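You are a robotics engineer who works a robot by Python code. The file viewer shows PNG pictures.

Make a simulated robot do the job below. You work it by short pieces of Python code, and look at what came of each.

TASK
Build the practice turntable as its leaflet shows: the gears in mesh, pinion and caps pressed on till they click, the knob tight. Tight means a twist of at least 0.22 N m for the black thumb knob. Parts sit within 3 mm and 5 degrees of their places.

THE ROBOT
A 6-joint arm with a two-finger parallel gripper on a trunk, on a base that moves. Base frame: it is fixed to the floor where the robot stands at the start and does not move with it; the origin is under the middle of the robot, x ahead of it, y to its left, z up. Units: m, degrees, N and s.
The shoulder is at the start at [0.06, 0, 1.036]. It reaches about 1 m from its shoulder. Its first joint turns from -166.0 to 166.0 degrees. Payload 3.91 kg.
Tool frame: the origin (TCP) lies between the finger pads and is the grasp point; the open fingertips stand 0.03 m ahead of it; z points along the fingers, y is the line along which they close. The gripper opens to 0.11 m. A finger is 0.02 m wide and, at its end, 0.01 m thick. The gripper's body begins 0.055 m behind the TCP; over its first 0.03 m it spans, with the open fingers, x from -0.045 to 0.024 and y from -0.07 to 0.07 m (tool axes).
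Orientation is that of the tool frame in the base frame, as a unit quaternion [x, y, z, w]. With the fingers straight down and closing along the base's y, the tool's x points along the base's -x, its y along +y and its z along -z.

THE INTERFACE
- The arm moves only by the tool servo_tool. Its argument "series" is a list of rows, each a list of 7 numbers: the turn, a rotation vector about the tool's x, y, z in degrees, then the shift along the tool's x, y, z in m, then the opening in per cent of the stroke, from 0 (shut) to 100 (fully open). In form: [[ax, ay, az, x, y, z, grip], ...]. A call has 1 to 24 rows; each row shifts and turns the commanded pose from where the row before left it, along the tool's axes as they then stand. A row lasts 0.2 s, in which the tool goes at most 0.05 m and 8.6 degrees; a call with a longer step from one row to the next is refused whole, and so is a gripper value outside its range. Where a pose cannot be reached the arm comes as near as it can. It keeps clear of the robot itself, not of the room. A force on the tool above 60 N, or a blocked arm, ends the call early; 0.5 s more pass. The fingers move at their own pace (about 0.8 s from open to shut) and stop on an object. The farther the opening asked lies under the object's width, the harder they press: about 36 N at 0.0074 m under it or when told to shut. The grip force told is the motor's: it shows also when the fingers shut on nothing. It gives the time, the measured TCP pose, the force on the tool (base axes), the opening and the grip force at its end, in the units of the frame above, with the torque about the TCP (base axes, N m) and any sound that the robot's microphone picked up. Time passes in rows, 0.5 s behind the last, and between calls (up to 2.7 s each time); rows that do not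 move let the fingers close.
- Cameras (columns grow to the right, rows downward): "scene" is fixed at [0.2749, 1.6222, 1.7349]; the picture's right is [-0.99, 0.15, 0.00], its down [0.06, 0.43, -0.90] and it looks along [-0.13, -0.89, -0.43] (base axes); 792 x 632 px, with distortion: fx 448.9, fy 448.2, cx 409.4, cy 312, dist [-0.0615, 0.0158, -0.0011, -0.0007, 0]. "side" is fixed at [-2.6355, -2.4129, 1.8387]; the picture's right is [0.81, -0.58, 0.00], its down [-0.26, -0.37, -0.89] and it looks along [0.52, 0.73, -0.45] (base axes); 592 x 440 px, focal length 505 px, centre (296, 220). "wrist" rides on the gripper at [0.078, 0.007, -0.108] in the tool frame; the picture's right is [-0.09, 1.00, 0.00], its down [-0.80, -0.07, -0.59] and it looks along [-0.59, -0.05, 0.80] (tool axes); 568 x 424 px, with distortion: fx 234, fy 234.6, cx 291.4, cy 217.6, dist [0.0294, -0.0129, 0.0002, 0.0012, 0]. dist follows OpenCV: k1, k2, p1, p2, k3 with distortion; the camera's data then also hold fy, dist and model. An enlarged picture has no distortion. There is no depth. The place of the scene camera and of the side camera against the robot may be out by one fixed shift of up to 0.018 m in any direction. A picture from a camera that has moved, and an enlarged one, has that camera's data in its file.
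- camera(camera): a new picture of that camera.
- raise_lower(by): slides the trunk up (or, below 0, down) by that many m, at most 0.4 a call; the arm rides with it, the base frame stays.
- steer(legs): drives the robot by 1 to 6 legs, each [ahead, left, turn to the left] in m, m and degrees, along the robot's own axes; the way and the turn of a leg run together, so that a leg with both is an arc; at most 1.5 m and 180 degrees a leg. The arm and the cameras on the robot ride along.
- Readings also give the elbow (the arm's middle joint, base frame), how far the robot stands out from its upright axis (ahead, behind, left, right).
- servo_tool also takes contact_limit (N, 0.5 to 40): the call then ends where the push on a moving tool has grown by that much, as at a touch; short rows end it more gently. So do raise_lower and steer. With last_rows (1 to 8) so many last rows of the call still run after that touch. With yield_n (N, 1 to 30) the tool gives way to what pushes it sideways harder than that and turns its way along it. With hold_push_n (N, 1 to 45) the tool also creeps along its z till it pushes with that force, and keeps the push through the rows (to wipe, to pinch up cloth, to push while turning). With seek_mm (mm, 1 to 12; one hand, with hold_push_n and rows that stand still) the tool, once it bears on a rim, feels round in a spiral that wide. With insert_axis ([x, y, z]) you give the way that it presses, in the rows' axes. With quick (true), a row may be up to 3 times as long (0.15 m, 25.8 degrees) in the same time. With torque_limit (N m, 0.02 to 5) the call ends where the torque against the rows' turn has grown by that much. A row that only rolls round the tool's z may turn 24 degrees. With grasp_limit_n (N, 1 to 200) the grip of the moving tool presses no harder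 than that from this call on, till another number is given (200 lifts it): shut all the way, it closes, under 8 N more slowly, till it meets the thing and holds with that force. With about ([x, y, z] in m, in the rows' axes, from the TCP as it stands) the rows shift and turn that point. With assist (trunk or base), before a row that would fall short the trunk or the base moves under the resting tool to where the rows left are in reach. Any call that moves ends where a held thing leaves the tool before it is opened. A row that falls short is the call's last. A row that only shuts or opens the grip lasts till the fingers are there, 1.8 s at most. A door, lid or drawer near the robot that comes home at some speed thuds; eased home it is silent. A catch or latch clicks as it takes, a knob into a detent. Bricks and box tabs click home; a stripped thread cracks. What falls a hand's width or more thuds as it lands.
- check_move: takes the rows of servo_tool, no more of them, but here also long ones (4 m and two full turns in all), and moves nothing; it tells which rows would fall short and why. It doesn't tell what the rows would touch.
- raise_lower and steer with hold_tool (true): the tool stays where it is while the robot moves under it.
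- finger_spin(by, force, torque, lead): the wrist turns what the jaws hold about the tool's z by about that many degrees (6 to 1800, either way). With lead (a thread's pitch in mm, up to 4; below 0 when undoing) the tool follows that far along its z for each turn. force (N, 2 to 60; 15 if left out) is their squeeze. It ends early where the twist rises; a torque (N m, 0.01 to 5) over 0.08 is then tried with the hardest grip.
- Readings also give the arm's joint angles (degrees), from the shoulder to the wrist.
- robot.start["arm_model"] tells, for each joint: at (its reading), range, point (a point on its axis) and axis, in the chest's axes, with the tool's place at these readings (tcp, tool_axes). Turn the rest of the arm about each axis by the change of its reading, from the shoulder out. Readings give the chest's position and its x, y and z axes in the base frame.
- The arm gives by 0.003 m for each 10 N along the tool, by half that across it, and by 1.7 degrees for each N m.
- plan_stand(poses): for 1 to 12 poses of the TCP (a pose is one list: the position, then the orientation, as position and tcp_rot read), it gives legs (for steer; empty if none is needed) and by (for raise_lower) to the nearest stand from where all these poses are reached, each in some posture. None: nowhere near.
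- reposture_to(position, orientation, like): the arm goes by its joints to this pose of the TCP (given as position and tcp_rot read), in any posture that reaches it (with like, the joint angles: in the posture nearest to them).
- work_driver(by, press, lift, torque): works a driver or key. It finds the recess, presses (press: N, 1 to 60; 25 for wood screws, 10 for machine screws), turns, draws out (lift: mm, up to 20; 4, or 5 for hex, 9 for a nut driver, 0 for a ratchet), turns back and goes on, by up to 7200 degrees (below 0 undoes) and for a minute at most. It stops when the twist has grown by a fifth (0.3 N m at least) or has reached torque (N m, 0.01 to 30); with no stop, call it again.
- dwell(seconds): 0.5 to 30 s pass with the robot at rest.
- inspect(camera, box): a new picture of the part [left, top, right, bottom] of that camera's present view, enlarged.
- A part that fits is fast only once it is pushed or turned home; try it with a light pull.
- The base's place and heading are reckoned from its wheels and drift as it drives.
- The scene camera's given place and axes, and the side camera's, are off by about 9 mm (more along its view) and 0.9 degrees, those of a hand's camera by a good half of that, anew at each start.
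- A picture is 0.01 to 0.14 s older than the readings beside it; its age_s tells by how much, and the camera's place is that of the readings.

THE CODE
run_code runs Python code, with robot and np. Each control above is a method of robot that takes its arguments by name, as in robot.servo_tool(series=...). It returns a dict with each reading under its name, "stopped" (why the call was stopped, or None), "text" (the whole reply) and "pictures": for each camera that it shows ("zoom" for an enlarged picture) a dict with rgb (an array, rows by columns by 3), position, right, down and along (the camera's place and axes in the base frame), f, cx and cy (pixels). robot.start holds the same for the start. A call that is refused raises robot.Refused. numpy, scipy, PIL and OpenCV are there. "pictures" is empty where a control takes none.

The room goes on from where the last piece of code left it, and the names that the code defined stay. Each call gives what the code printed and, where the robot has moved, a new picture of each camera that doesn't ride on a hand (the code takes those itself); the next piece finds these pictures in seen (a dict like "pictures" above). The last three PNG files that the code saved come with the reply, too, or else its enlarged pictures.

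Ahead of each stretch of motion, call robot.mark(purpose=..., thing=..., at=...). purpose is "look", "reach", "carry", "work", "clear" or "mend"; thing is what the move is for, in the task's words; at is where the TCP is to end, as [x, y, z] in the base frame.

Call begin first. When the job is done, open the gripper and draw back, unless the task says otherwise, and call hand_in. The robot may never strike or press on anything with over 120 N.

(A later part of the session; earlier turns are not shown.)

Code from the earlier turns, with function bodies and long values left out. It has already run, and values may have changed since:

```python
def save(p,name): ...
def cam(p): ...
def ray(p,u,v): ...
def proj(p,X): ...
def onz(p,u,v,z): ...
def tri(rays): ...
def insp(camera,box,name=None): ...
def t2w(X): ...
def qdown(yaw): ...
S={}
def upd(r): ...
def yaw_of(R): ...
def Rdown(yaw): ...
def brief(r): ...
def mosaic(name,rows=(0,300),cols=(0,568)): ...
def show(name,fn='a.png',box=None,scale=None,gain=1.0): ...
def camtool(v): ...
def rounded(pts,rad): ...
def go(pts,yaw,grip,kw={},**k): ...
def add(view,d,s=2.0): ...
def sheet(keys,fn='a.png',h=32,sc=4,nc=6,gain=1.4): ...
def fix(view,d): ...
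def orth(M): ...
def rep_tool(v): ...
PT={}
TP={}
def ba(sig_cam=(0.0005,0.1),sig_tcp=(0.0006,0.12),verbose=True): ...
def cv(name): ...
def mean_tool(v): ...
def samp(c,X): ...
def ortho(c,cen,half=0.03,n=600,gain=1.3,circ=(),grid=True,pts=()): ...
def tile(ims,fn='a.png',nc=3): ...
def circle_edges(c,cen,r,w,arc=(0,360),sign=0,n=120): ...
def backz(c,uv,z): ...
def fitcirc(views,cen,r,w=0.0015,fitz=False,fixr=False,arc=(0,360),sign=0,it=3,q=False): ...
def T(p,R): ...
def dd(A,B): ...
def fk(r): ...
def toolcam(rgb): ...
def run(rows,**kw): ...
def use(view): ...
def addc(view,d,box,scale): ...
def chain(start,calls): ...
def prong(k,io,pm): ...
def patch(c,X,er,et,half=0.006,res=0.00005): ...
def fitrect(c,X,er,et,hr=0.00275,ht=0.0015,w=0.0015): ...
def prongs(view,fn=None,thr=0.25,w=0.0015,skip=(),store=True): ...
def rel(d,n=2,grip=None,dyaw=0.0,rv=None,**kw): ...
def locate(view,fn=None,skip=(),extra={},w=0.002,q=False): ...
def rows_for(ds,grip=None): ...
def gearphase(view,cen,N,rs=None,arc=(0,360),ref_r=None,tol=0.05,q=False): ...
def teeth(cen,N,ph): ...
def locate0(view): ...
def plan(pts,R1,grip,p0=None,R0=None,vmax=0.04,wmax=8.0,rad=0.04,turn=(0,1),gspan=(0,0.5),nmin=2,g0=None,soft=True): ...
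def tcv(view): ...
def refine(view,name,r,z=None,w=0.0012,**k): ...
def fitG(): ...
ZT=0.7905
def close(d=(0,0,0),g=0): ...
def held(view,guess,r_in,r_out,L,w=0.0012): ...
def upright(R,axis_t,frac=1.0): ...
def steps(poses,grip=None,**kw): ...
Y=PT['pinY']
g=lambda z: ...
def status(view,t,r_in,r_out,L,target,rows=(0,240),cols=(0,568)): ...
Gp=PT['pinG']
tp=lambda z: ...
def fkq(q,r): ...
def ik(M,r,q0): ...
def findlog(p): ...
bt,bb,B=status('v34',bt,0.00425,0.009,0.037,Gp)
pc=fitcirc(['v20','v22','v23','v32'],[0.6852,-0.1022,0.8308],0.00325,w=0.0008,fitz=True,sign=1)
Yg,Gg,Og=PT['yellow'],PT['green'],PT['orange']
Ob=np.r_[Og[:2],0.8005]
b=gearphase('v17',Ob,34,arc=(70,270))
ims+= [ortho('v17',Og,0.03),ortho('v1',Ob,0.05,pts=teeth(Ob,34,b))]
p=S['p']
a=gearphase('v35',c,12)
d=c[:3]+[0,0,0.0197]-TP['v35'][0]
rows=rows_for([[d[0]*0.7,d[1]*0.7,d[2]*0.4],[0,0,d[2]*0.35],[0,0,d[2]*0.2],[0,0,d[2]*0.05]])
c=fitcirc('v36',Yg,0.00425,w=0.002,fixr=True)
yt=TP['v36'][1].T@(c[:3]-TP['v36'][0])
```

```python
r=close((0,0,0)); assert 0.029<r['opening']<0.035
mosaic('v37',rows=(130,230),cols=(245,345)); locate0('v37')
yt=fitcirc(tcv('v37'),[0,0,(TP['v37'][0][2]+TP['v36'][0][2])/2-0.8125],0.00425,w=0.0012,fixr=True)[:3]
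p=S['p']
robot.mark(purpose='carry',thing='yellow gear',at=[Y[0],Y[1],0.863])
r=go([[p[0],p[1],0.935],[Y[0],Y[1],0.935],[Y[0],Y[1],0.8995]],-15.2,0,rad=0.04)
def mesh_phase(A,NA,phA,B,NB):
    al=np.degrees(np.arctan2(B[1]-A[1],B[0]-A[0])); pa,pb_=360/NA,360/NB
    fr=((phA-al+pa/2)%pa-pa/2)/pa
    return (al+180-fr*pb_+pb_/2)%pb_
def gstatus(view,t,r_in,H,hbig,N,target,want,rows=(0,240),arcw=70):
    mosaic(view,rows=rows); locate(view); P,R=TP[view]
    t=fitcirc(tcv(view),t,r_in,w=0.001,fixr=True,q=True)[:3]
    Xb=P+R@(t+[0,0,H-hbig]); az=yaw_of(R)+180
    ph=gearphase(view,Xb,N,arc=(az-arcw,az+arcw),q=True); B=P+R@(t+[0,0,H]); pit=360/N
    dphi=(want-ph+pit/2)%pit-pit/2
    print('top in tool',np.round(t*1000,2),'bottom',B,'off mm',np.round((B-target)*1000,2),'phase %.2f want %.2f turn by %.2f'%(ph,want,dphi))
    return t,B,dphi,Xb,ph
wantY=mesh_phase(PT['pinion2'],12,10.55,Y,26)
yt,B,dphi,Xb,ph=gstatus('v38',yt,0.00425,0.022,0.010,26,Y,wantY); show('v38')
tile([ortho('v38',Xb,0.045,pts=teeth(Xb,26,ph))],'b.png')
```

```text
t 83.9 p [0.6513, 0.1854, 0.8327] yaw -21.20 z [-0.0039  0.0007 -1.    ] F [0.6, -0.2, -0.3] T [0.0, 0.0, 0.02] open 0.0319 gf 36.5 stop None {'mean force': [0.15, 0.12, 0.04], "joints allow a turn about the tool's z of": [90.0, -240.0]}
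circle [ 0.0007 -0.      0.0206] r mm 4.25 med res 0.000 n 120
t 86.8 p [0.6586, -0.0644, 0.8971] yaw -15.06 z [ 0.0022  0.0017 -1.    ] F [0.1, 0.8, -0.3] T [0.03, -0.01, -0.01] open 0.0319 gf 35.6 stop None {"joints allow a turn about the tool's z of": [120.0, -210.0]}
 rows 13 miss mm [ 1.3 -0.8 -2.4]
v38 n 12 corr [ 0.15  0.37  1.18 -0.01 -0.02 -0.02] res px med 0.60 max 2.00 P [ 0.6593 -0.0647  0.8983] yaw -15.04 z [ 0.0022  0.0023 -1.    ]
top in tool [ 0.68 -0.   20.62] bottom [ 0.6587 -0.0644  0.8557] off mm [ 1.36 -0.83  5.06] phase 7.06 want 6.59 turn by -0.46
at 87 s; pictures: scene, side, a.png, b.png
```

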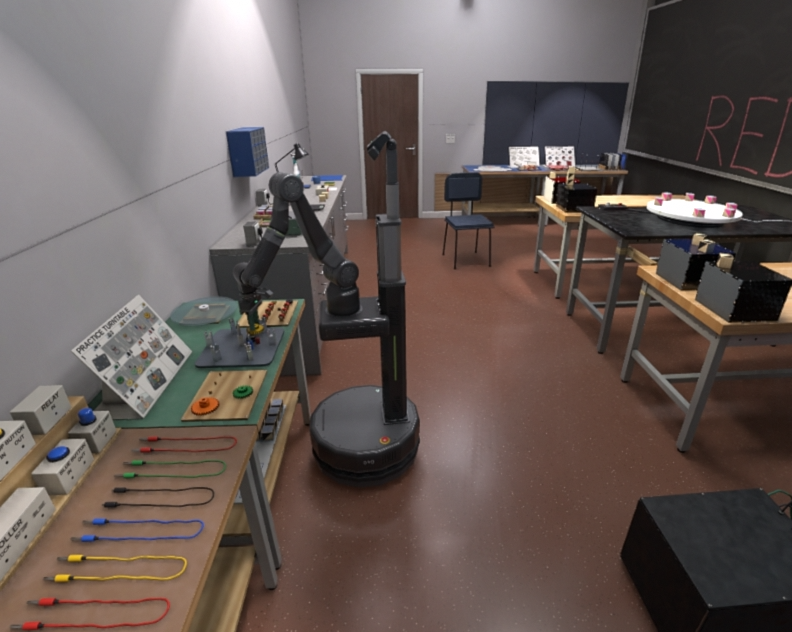

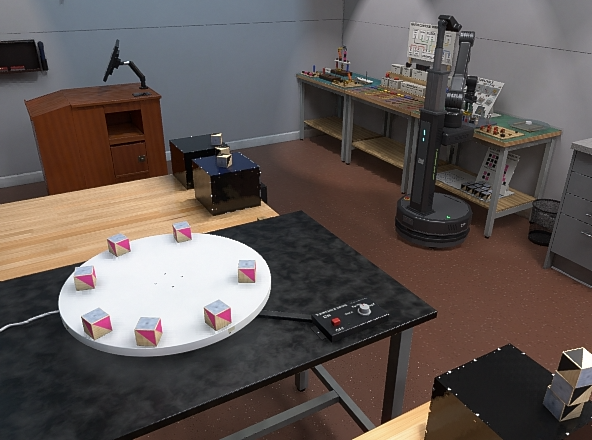

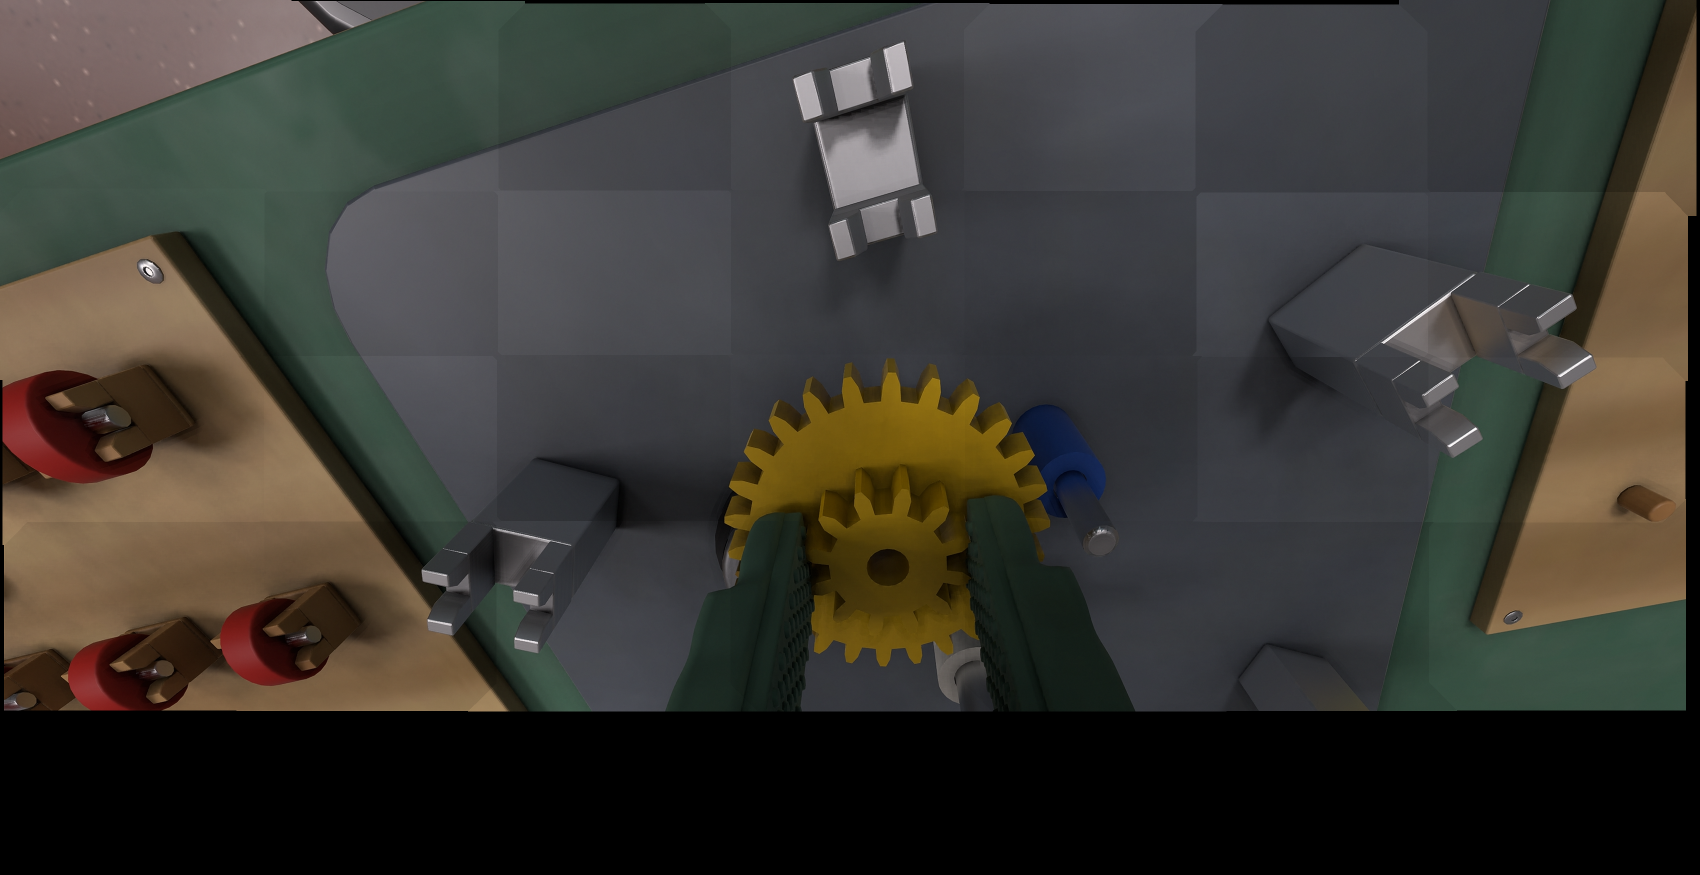

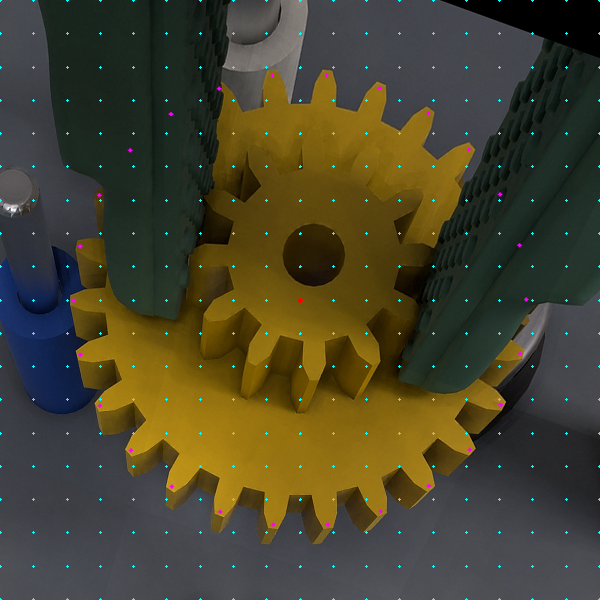

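```python
rows=rows_for([[-0.0011,0.0007,-0.002],[0,0,-0.002],[0,0,-0.002],[0,0,-0.002],[0,0,-0.003],[0,0,-0.004]]); rows[0][2]=0.4
r=run(rows,contact_limit=6)
yt,B,dphi,Xb,ph=gstatus('v39',yt,0.00425,0.022,0.010,26,Y,wantY); show('v39',box=(1300,600,2300,1400),scale=0.6,gain=1.2)
```

```text
t 88.5 p [0.6576, -0.0625, 0.8832] yaw -15.63 z [ 0.0023  0.0017 -1.    ] F [1.2, 0.0, 0.9] T [0.04, -0.09, -0.02] open 0.0319 gf 35.8 stop None {"joints allow a turn about the tool's z of": [120.0, -220.0]}
v39 n 11 corr [ 0.96 -0.14  0.06  0.02 -0.01  0.01] res px med 0.70 max 1.80 P [ 0.6573 -0.0637  0.8833] yaw -15.52 z [ 0.0027  0.0018 -1.    ]
top in tool [ 0.68  0.   20.62] bottom [ 0.6568 -0.0634  0.8407] off mm [-0.54  0.14 -9.89] phase 6.53 want 6.59 turn by 0.07
at 88 s; pictures: scene, side, a.png
```

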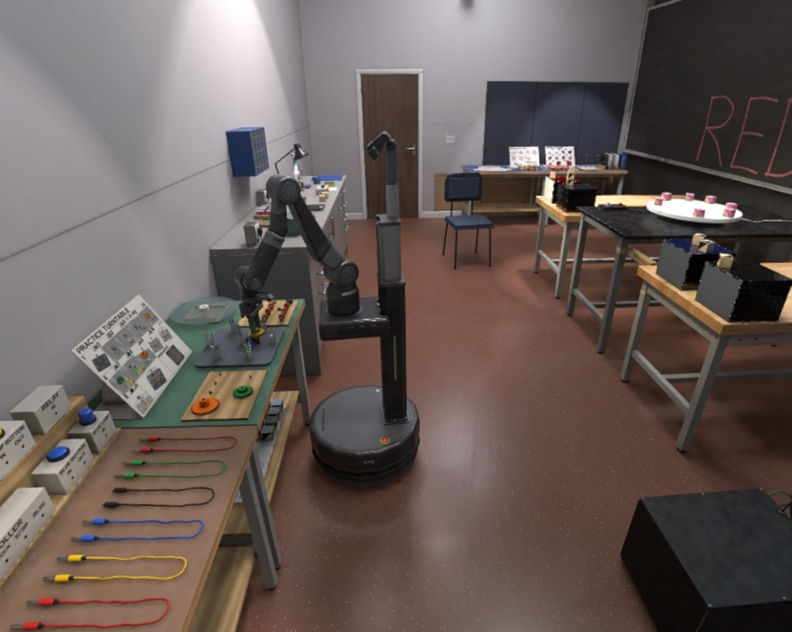

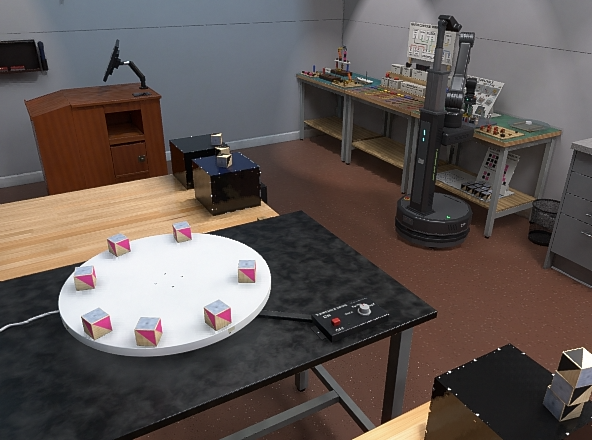

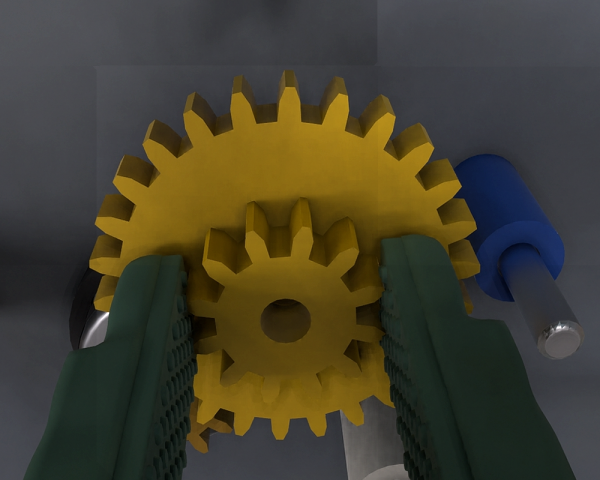

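```python
r=run(rows_for([[0.0003,0,-0.005],[0,0,-0.004],[0,0,-0.003],[0,0,-0.003],[0,0,-0.003],[0,0,-0.0025]]),contact_limit=6)
yt,B,dphi,Xb,ph=gstatus('v40',yt,0.00425,0.022,0.010,26,Y,wantY,rows=(0,270)); show('v40',box=(1300,600,2300,1600),scale=0.7,gain=1.2)
```

```text
t 90.1 p [0.6577, -0.0632, 0.8633] yaw -15.63 z [ 0.002  -0.0003 -1.    ] F [1.6, -1.7, -0.9] T [-0.01, -0.01, -0.04] open 0.0319 gf 36.6 stop None {"joints allow a turn about the tool's z of": [120.0, -220.0]}
v40 n 9 corr [-0.31 -0.12 -0.06  0.02  0.   -0.03] res px med 0.31 max 1.43 P [ 0.6575 -0.0636  0.8631] yaw -15.58 z [ 0.0021  0.0008 -1.    ]
top in tool [ 0.7  -0.   20.62] bottom [ 0.6569 -0.0634  0.8205] off mm [ -0.39   0.21 -30.13] phase 6.52 want 6.59 turn by 0.08
at 90 s; pictures: scene, side, a.png
```

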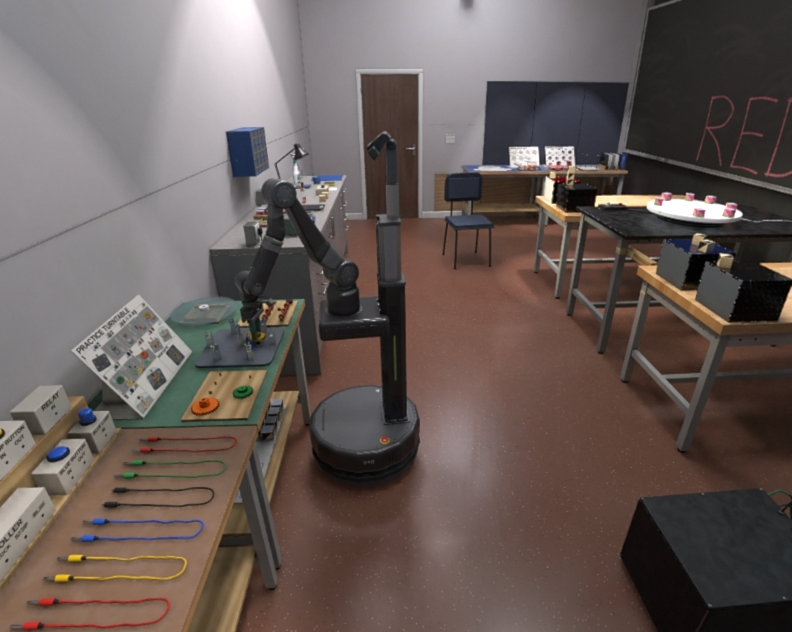

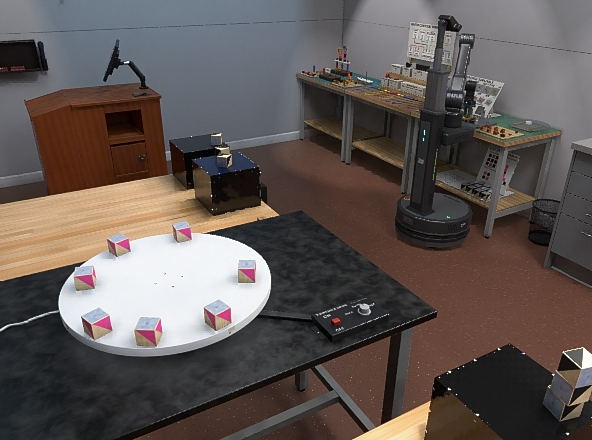

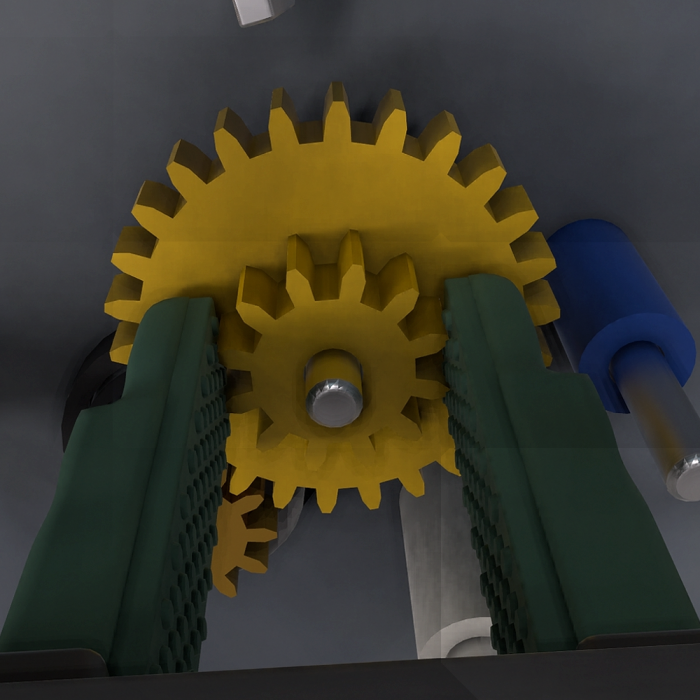

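```python
robot.mark(purpose='clear',thing='yellow gear',at=[Y[0],Y[1],0.93])
run([[0,0,0,0,0,0,38]])
mosaic('v41',rows=(0,270)); locate('v41')
phYs=gearphase('v41',[Y[0],Y[1],0.8425],12,arc=(90,240)); phYb=gearphase('v41',[Y[0],Y[1],0.8305],26,arc=(100,230))
wantG=mesh_phase(Y,12,phYb+23.1,Gp,26); print('want',wantG,'turn',(wantG-1.05+6.92)%13.846-6.92)
p=S['p']
robot.mark(purpose='reach',thing='green gear',at=[Gg[0],Gg[1],0.832])
r=go([[p[0],p[1],0.93],[Gg[0],Gg[1]-0.04,0.92],[Gg[0],Gg[1],0.88],[Gg[0],Gg[1],0.852]],-20.85,42,rad=0.035,turn=(0.3,0.8),gspan=(0.3,1))
mosaic('v42',rows=(90,240),cols=(205,385)); locate0('v42')
c=fitcirc('v42',Gg,0.00425,w=0.002,fixr=True); a=gearphase('v42',c,12); print(yaw_of(TP['v42'][1]))
show('v42',box=(1300,600,2300,1400),scale=0.6,gain=1.2)
assert np.linalg.norm(c[:2]-Gg[:2])<0.003
d=c[:3]+[0,0,0.0195]-TP['v42'][0]; print(d)
rows=rows_for([[d[0]*0.7,d[1]*0.7,d[2]*0.4],[0,0,d[2]*0.35],[0,0,d[2]*0.2],[0,0,d[2]*0.05]]); rows[0][2]=float(-(a-45-yaw_of(TP['v42'][1])))
print(rows[0]); assert abs(rows[0][2])<2
r=run(rows)
mosaic('v43',rows=(130,230),cols=(245,345)); locate0('v43')
c=fitcirc('v43',Gg,0.00425,w=0.002,fixr=True); gt=TP['v43'][1].T@(c[:3]-TP['v43'][0]); print('in tool',gt,TP['v43'][0])
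```

```text
t 90.8 p [0.6572, -0.0635, 0.8638] yaw -15.63 z [ 0.0025  0.0037 -1.    ] F [0.0, -0.8, 0.6] T [-0.04, 0.01, 0.0] open 0.0423 gf 0.0 stop None {'mean force': [0.8, 0.01, -0.16], "joints allow a turn about the tool's z of": [120.0, -220.0]}
v41 n 10 corr [-0.2   0.76 -0.69  0.05  0.   -0.04] res px med 0.42 max 1.54 P [ 0.657  -0.0639  0.8636] yaw -15.55 z [ 0.0027  0.0039 -1.    ]
tooth at 0.09 (pitch 30.00) strength 0.02
tooth at 6.48 (pitch 13.85) strength 0.10
want 3.851290953762188 turn 2.801290953762189
t 94.1 p [0.6593, 0.2789, 0.8502] yaw -20.62 z [ 0.0036 -0.0027 -1.    ] F [-0.5, -0.5, -0.4] T [0.05, 0.04, 0.0] open 0.0461 gf 0.1 stop None {"joints allow a turn about the tool's z of": [90.0, -250.0]}
 rows 15 miss mm [-1.6 -1.2 -1.8]
circle [0.661  0.279  0.8125] r mm 4.25 med res 0.022 n 120
tooth at 24.60 (pitch 30.00) strength 0.12
-20.607134839802782
[ 0.0021  0.0008 -0.0184]
[0.0, 0.0, -0.20857582870488045, -0.0011725890149928116, 0.0010728418301545555, 0.007362554234481541, 42.0]
t 95.2 p [0.6605, 0.2811, 0.8314] yaw -20.62 z [ 0.0036 -0.0027 -1.    ] F [-0.9, 0.3, 0.4] T [-0.01, -0.03, -0.02] open 0.0461 gf 0.0 stop None {"joints allow a turn about the tool's z of": [90.0, -250.0]}
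circle [0.6603 0.2799 0.8125] r mm 4.25 med res 0.021 n 120
in tool [ 0.0002 -0.0008  0.0197] [0.6607 0.2806 0.8321]
at 95 s; pictures: scene, side, a.png
```

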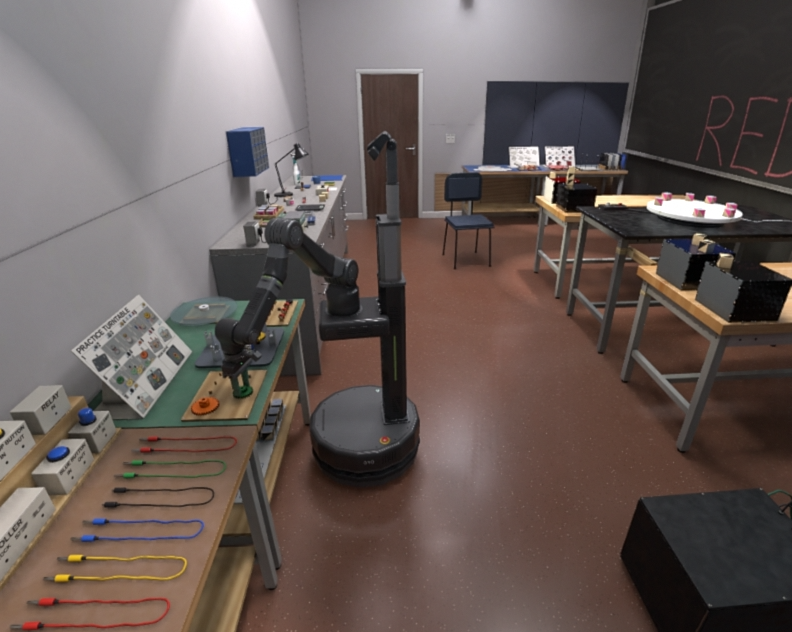

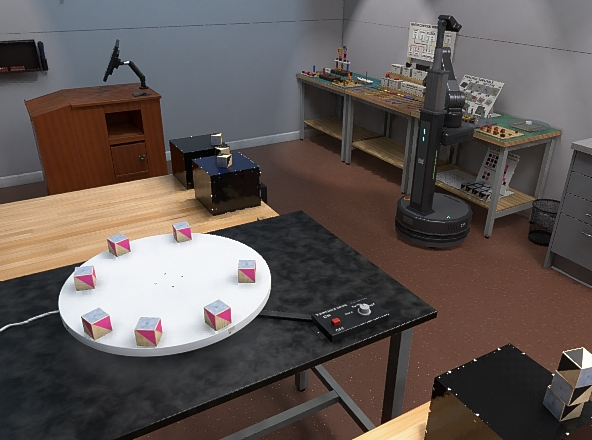

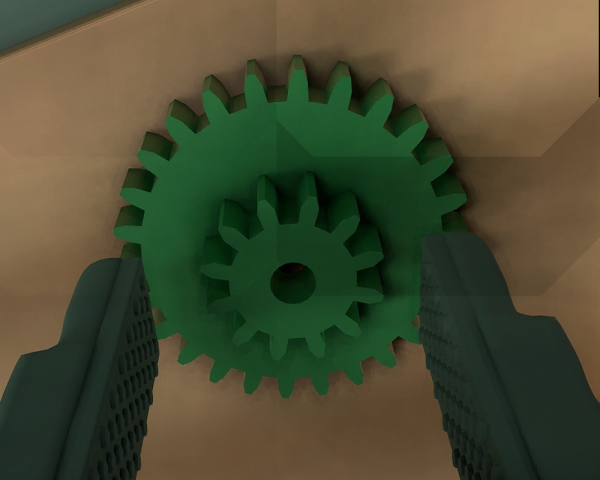

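```python
r=close((0,-0.0006,0)); assert 0.029<r['opening']<0.035
mosaic('v44',rows=(130,230),cols=(245,345)); locate0('v44')
gt=fitcirc(tcv('v44'),[0,0,(TP['v44'][0][2]+TP['v43'][0][2])/2-0.8125],0.00425,w=0.0012,fixr=True)[:3]
p=S['p']
robot.mark(purpose='carry',thing='green gear',at=[Gp[0],Gp[1],0.873])
r=go([[p[0],p[1],0.94],[Gp[0],Gp[1],0.94],[Gp[0],Gp[1],0.911]],-18.05,0,rad=0.04)
gt,B,dphi,Xb,ph=gstatus('v45',gt,0.00425,0.022,0.010,26,Gp,wantG); show('v45')
```

```text
t 96.4 p [0.6604, 0.281, 0.8319] yaw -20.73 z [ 0.0016 -0.0023 -1.    ] F [0.6, 0.3, 0.7] T [0.03, -0.04, -0.03] open 0.0321 gf 36.3 stop None {"joints allow a turn about the tool's z of": [90.0, -250.0]}
circle [0.0007 0.     0.0199] r mm 4.25 med res 0.001 n 120
t 99.6 p [0.6797, -0.0188, 0.909] yaw -18.19 z [-0.002   0.0003 -1.    ] F [-1.0, -0.4, 0.3] T [-0.01, 0.01, -0.01] open 0.0321 gf 36.3 stop None {"joints allow a turn about the tool's z of": [120.0, -220.0]}
 rows 14 miss mm [ 1.5  1.8 -2. ]
v45 n 12 corr [ 0.3  -0.73  0.2  -0.06 -0.01 -0.04] res px med 0.51 max 1.41 P [ 0.6805 -0.0199  0.9096] yaw -18.13 z [-0.0015 -0.0002 -1.    ]
top in tool [ 0.64  0.04 19.91] bottom [ 0.6799 -0.0197  0.8677] off mm [1.69 0.93 5.68] phase 3.79 want 3.85 turn by 0.06
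at 100 s; pictures: scene, side, a.png
```

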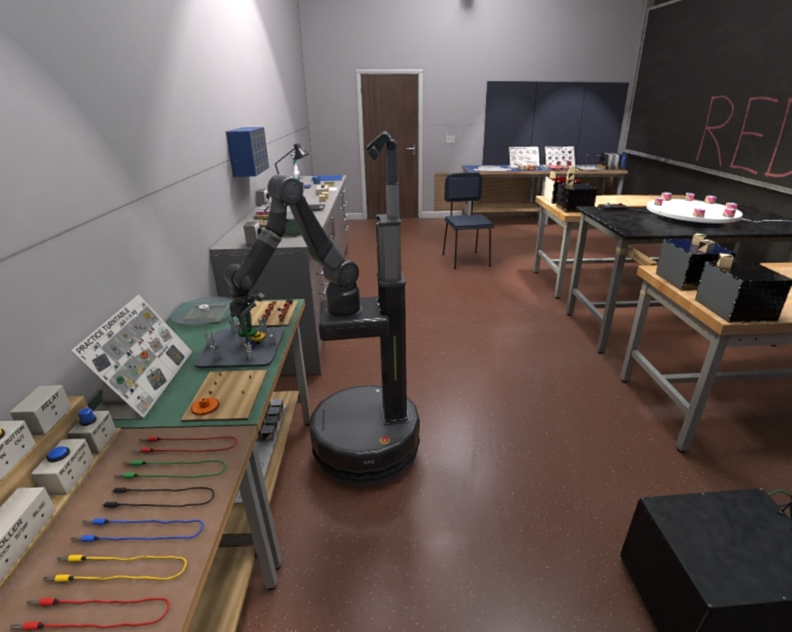

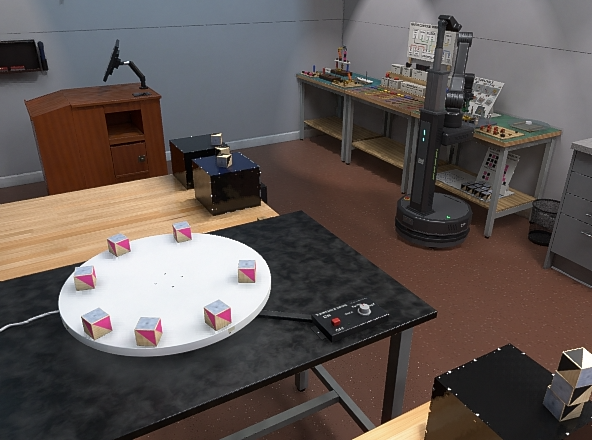

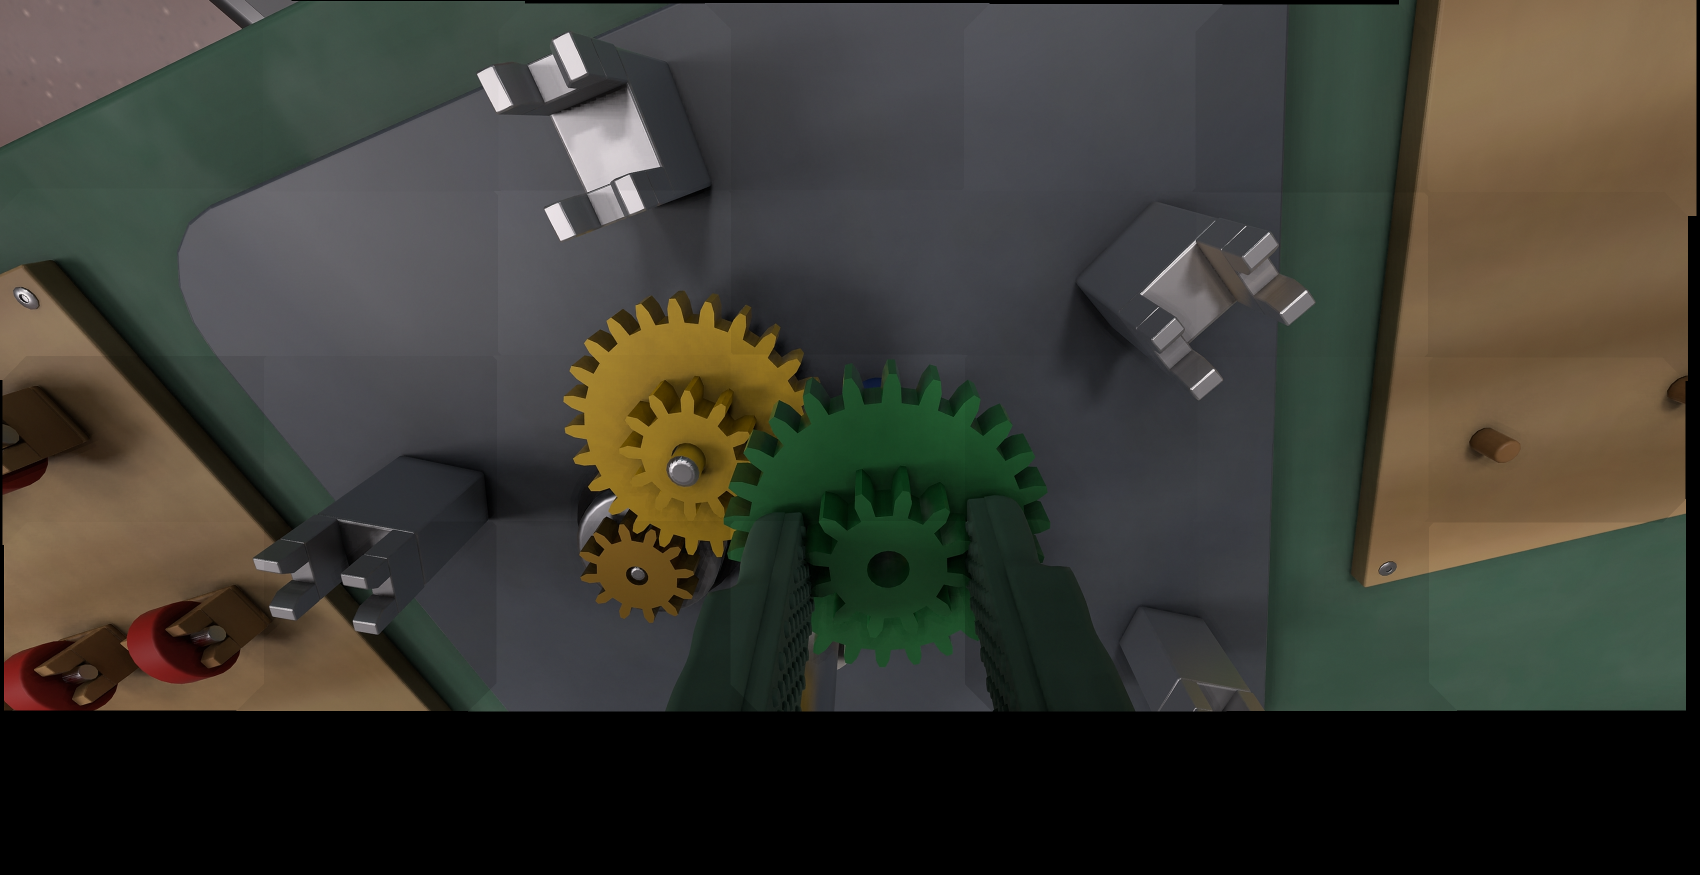

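```python
gearphase('v45',[Y[0],Y[1],0.8425],12,arc=(140,350))
r=run(rows_for([[-0.0013,-0.0007,-0.002],[0,0,-0.002],[0,0,-0.002],[0,0,-0.002],[0,0,-0.003],[0,0,-0.004]]),contact_limit=6)
gt,B,dphi,Xb,ph=gstatus('v46',gt,0.00425,0.022,0.010,26,Gp,wantG); show('v46',box=(1100,600,2300,1400),scale=0.6,gain=1.2)
```

```text
tooth at 29.09 (pitch 30.00) strength 0.15
t 101.2 p [0.6781, -0.0202, 0.8938] yaw -18.19 z [-0.002   0.0003 -1.    ] F [1.5, -0.3, -1.2] T [-0.01, -0.03, -0.01] open 0.0321 gf 35.0 stop None {"joints allow a turn about the tool's z of": [120.0, -220.0]}
v46 n 12 corr [ 0.19  0.31  0.32 -0.02 -0.01 -0.05] res px med 0.51 max 1.51 P [ 0.6784 -0.0207  0.8949] yaw -18.16 z [-0.0016  0.     -1.    ]
top in tool [ 0.64  0.04 19.91] bottom [ 0.6778 -0.0205  0.853 ] off mm [-0.4   0.16 -9.04] phase 3.86 want 3.85 turn by -0.01
at 101 s; pictures: scene, side, a.png
```

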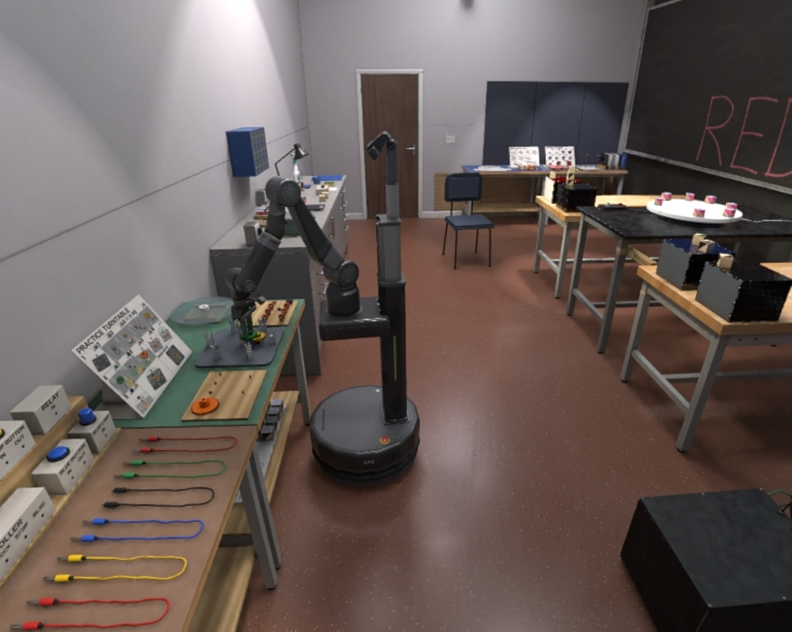

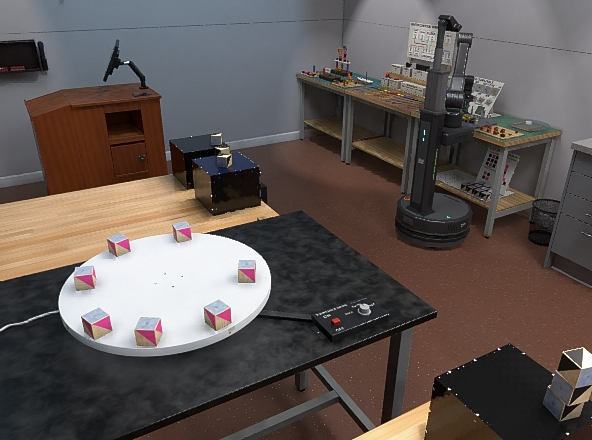

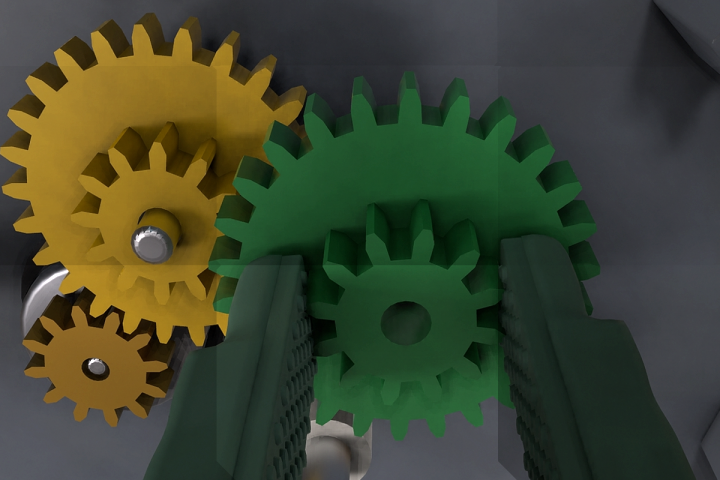

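```python
r=run(rows_for([[0.0003,0,-0.005],[0,0,-0.0045],[0,0,-0.003],[0,0,-0.003],[0,0,-0.003],[0,0,-0.003]]),contact_limit=6)
gt,B,dphi,Xb,ph=gstatus('v47',gt,0.00425,0.022,0.010,26,Gp,wantG,rows=(0,270)); show('v47','b.png',box=(1000,600,2300,1600),scale=0.6,gain=1.2)
print(tri([ray(cv('v10'),700+200/0.6,100+166/0.6),ray(cv('v1'),19*2,740*2)]))
c1=onz(cv('v10'),700+200/0.6,100+166/0.6,0.8025); c2=onz(cv('v27'),56*2,688*2,0.8025); print(c1,c2)
tile([ortho('v10',c1,0.02,500,gain=2),ortho('v1',c1,0.02,500,gain=2),ortho('v27',c2,0.05,500,gain=2)])
```

```text
t 102.9 p [0.6784, -0.0204, 0.8731] yaw -18.19 z [-0.004   0.0006 -1.    ] F [-0.5, 1.2, -0.2] T [0.03, 0.03, -0.03] open 0.0321 gf 35.8 stop None {"joints allow a turn about the tool's z of": [120.0, -220.0]}
v47 n 11 corr [ 0.78 -0.1   0.21 -0.02 -0.03 -0.06] res px med 0.49 max 1.88 P [ 0.6789 -0.0208  0.8737] yaw -18.16 z [-0.0024  0.0005 -1.    ]
top in tool [ 0.66  0.04 19.91] bottom [ 0.6782 -0.0206  0.8318] off mm [ -0.01   0.06 -30.26] phase 3.96 want 3.85 turn by -0.11
(array([ 0.7308, -0.4538,  0.7973]), [0.0006501906962562746, 0.0006501906962561484])
[ 0.7296 -0.4526  0.8025] [ 0.6027 -0.3772  0.8025]
at 103 s; pictures: scene, side, b.png, a.png
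```

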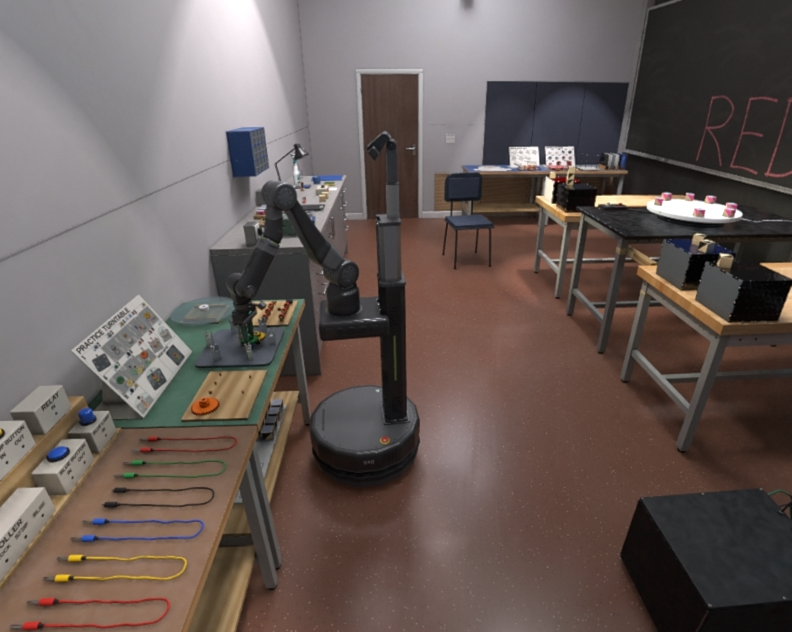

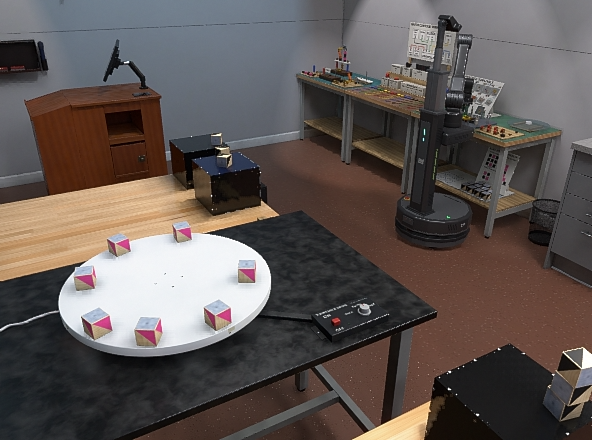

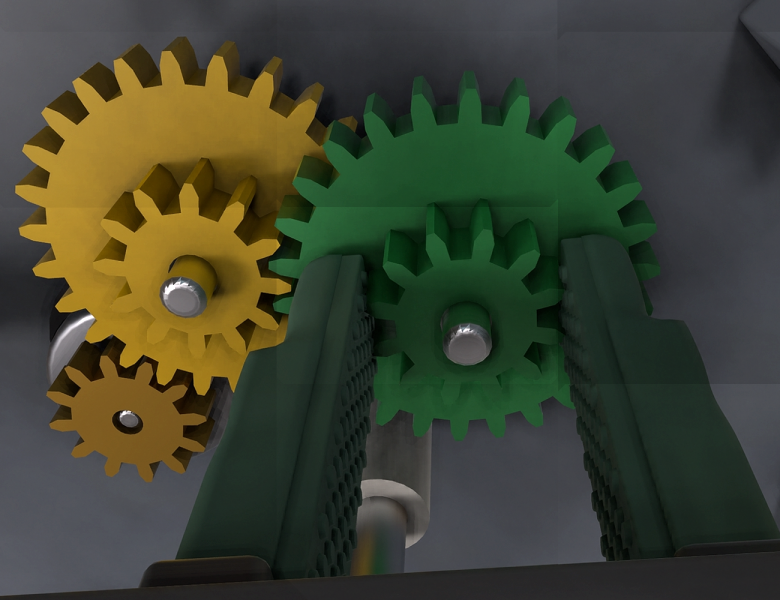

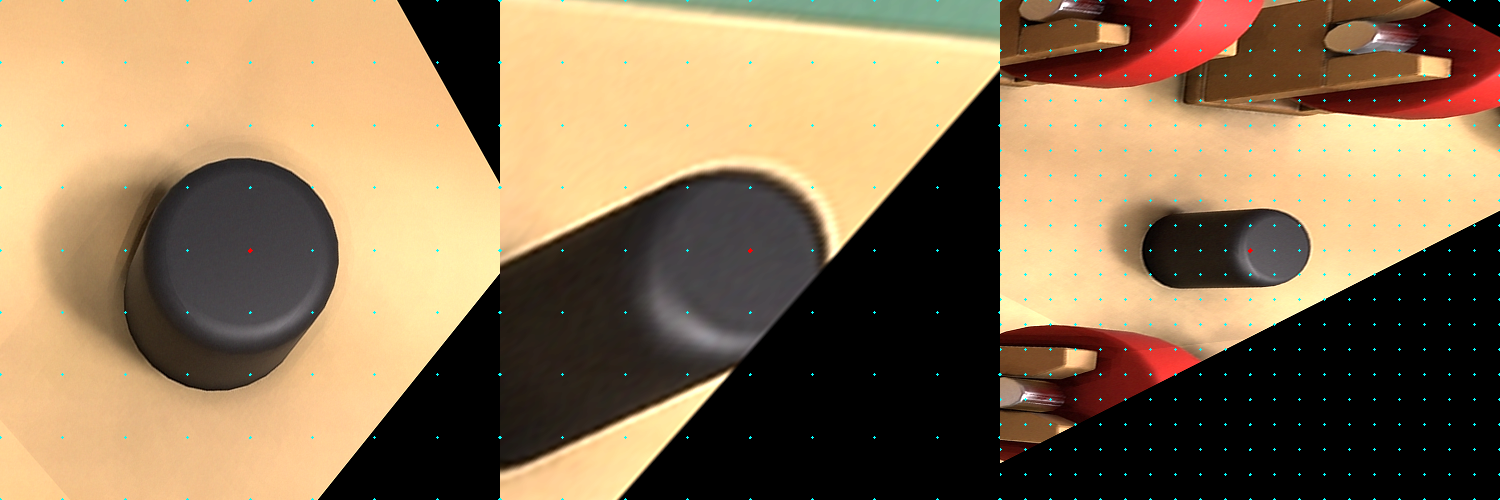

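```python
robot.mark(purpose='clear',thing='green gear',at=[Gp[0],Gp[1],0.93])
run([[0,0,0,0,0,0,38]])
S['R']=orth(TP['v47'][1]+S['R']); p=S['p']; c1=np.array([0.7298,-0.452,0.802])
robot.mark(purpose='reach',thing='cap',at=[c1[0],c1[1],0.822])
r=go([[p[0],p[1],0.93],[0.675,-0.17,0.93],[c1[0],c1[1]+0.01,0.905],[c1[0],c1[1],0.85]],-6,27,rad=0.03,turn=(0.3,0.8),gspan=(0.3,1))
mosaic('v48',rows=(0,270)); locate0('v48'); show('v48')
```

```text
t 104.3 p [0.6788, -0.0208, 0.8728] yaw -18.19 z [-0.0043 -0.0013 -1.    ] F [0.0, 0.1, -0.9] T [0.01, -0.04, 0.02] open 0.042 gf 0.0 stop None {'mean force': [-0.43, 0.36, -0.06], "joints allow a turn about the tool's z of": [120.0, -220.0]}
t 108.8 p [0.7318, -0.4507, 0.8504] yaw -5.62 z [ 0.0003  0.006  -1.    ] F [-0.9, 1.0, 0.0] T [-0.01, 0.02, 0.0] open 0.0302 gf 0.1 stop None {"joints allow a turn about the tool's z of": [190.0, -150.0]}
 rows 17 miss mm [2.  1.3 0.4]
at 109 s; pictures: scene, side, a.png
```

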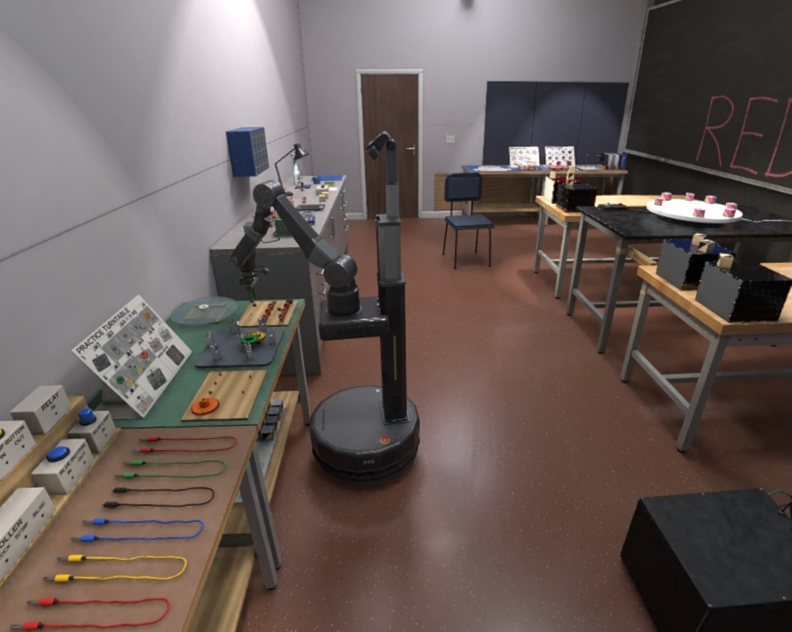

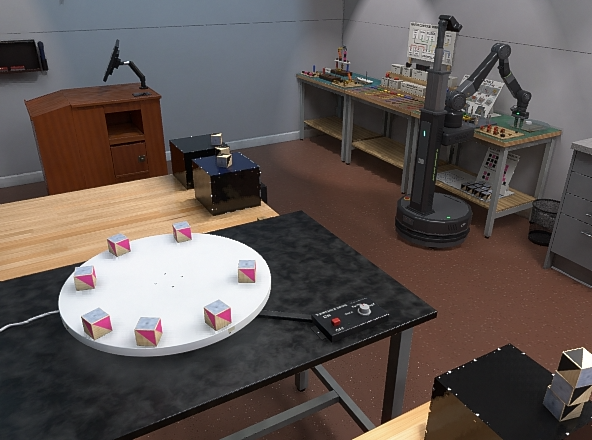

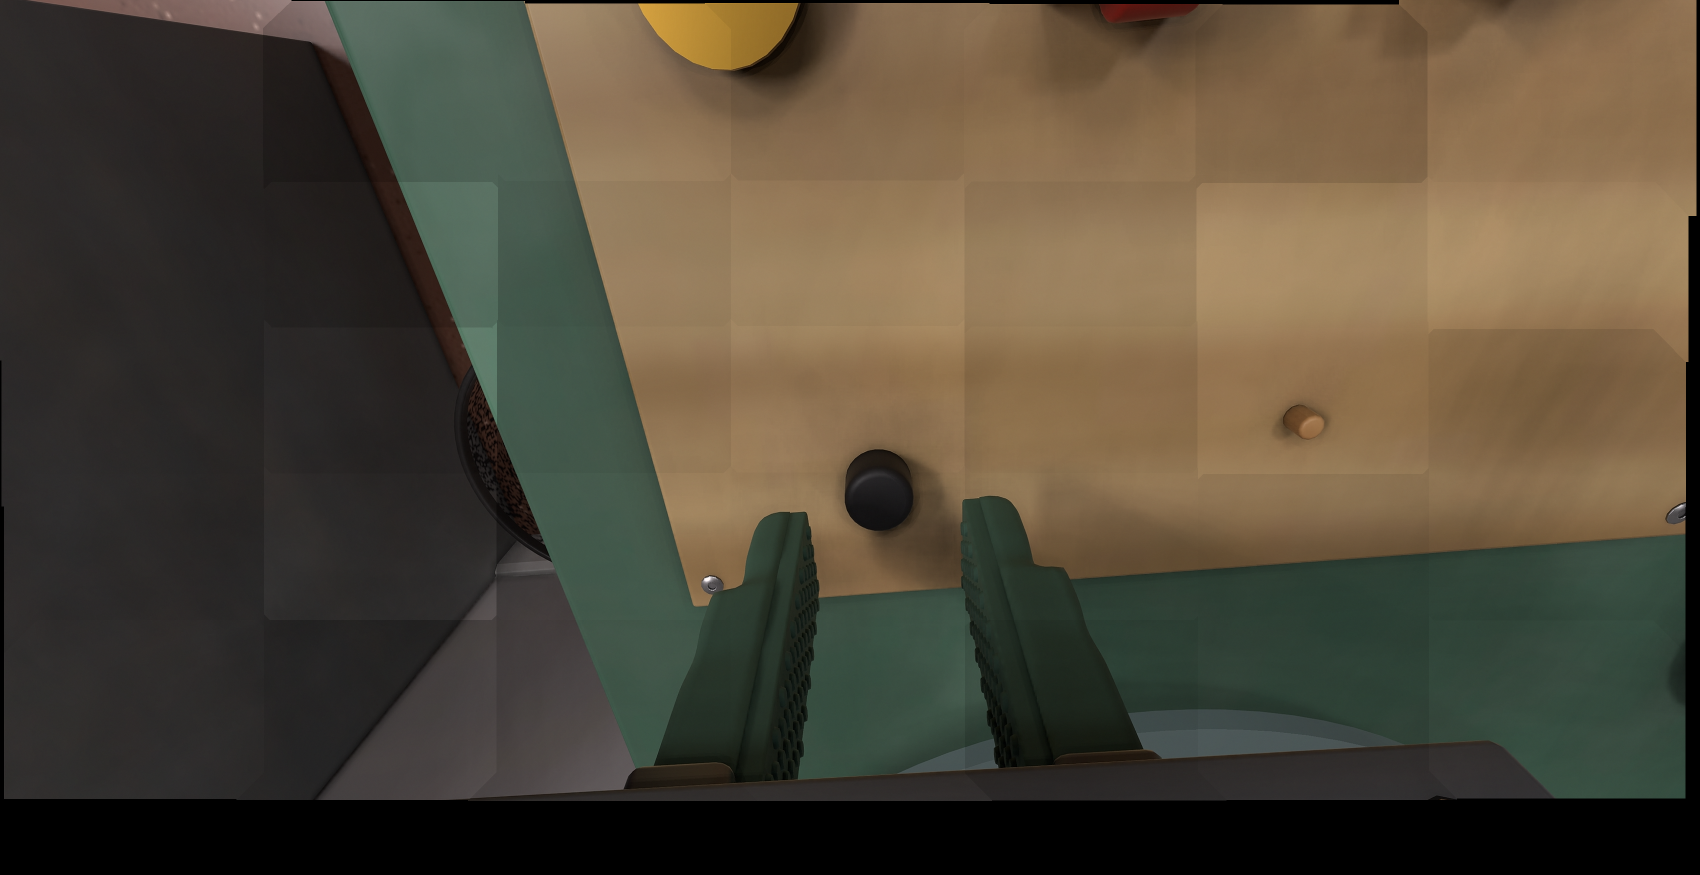

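```python
cb=fitcirc('v48',[c1[0],c1[1],ZT],0.008,w=0.002,arc=(100,250),sign=1)
best=[]
for z in (0.799,0.800,0.801,0.802,0.803):
    ct=fitcirc('v48',[cb[0],cb[1],z],cb[3],w=0.0015,arc=(-75,65),sign=1,fixr=True)
tile([ortho('v48',cb[:3],0.015,450,gain=2,circ=[(cb[0],cb[1],cb[3])]),ortho('v48',[cb[0],cb[1],0.8025],0.015,450,gain=2,circ=[(cb[0],cb[1],cb[3])])])
d=np.array([cb[0],cb[1],0.8220])-TP['v48'][0]; print(d)
r=run(rows_for([[d[0]*0.7,d[1]*0.7,d[2]*0.4],[0,0,d[2]*0.35],[0,0,d[2]*0.2],[0,0,d[2]*0.05]]))
mosaic('v49',rows=(130,230),cols=(245,345)); locate0('v49')
c=fitcirc('v49',cb[:3],cb[3],w=0.002,arc=(100,250),sign=1,fixr=True); kt=TP['v49'][1].T@(c[:3]-TP['v49'][0]); print('in tool',kt,TP['v49'][0])
show('v49','b.png',box=(1460,850,2060,1350),scale=1.0,gain=1.5)
```

```text
circle [ 0.7288 -0.4515  0.7905] r mm 7.98 med res 0.022 n 120
circle [ 0.7298 -0.4517  0.799 ] r mm 7.98 med res 0.003 n 120
circle [ 0.7293 -0.4516  0.8   ] r mm 7.98 med res 0.021 n 120
circle [ 0.7288 -0.4516  0.801 ] r mm 7.98 med res 0.038 n 120
circle [ 0.7283 -0.4515  0.802 ] r mm 7.98 med res 0.040 n 120
circle [ 0.7277 -0.4514  0.803 ] r mm 7.98 med res 0.042 n 120
[-0.0026 -0.0009 -0.0277]
t 110.1 p [0.7296, -0.4523, 0.8207] yaw -5.62 z [ 0.0003  0.006  -1.    ] F [0.4, 0.3, 0.4] T [-0.03, -0.01, 0.02] open 0.0302 gf 0.0 stop None {"joints allow a turn about the tool's z of": [190.0, -150.0]}
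circle [ 0.7288 -0.453   0.7905] r mm 7.98 med res 0.021 n 120
in tool [ 0.0007 -0.0005  0.0304] [ 0.7296 -0.4527  0.8209]
at 110 s; pictures: scene, side, a.png, b.png
```

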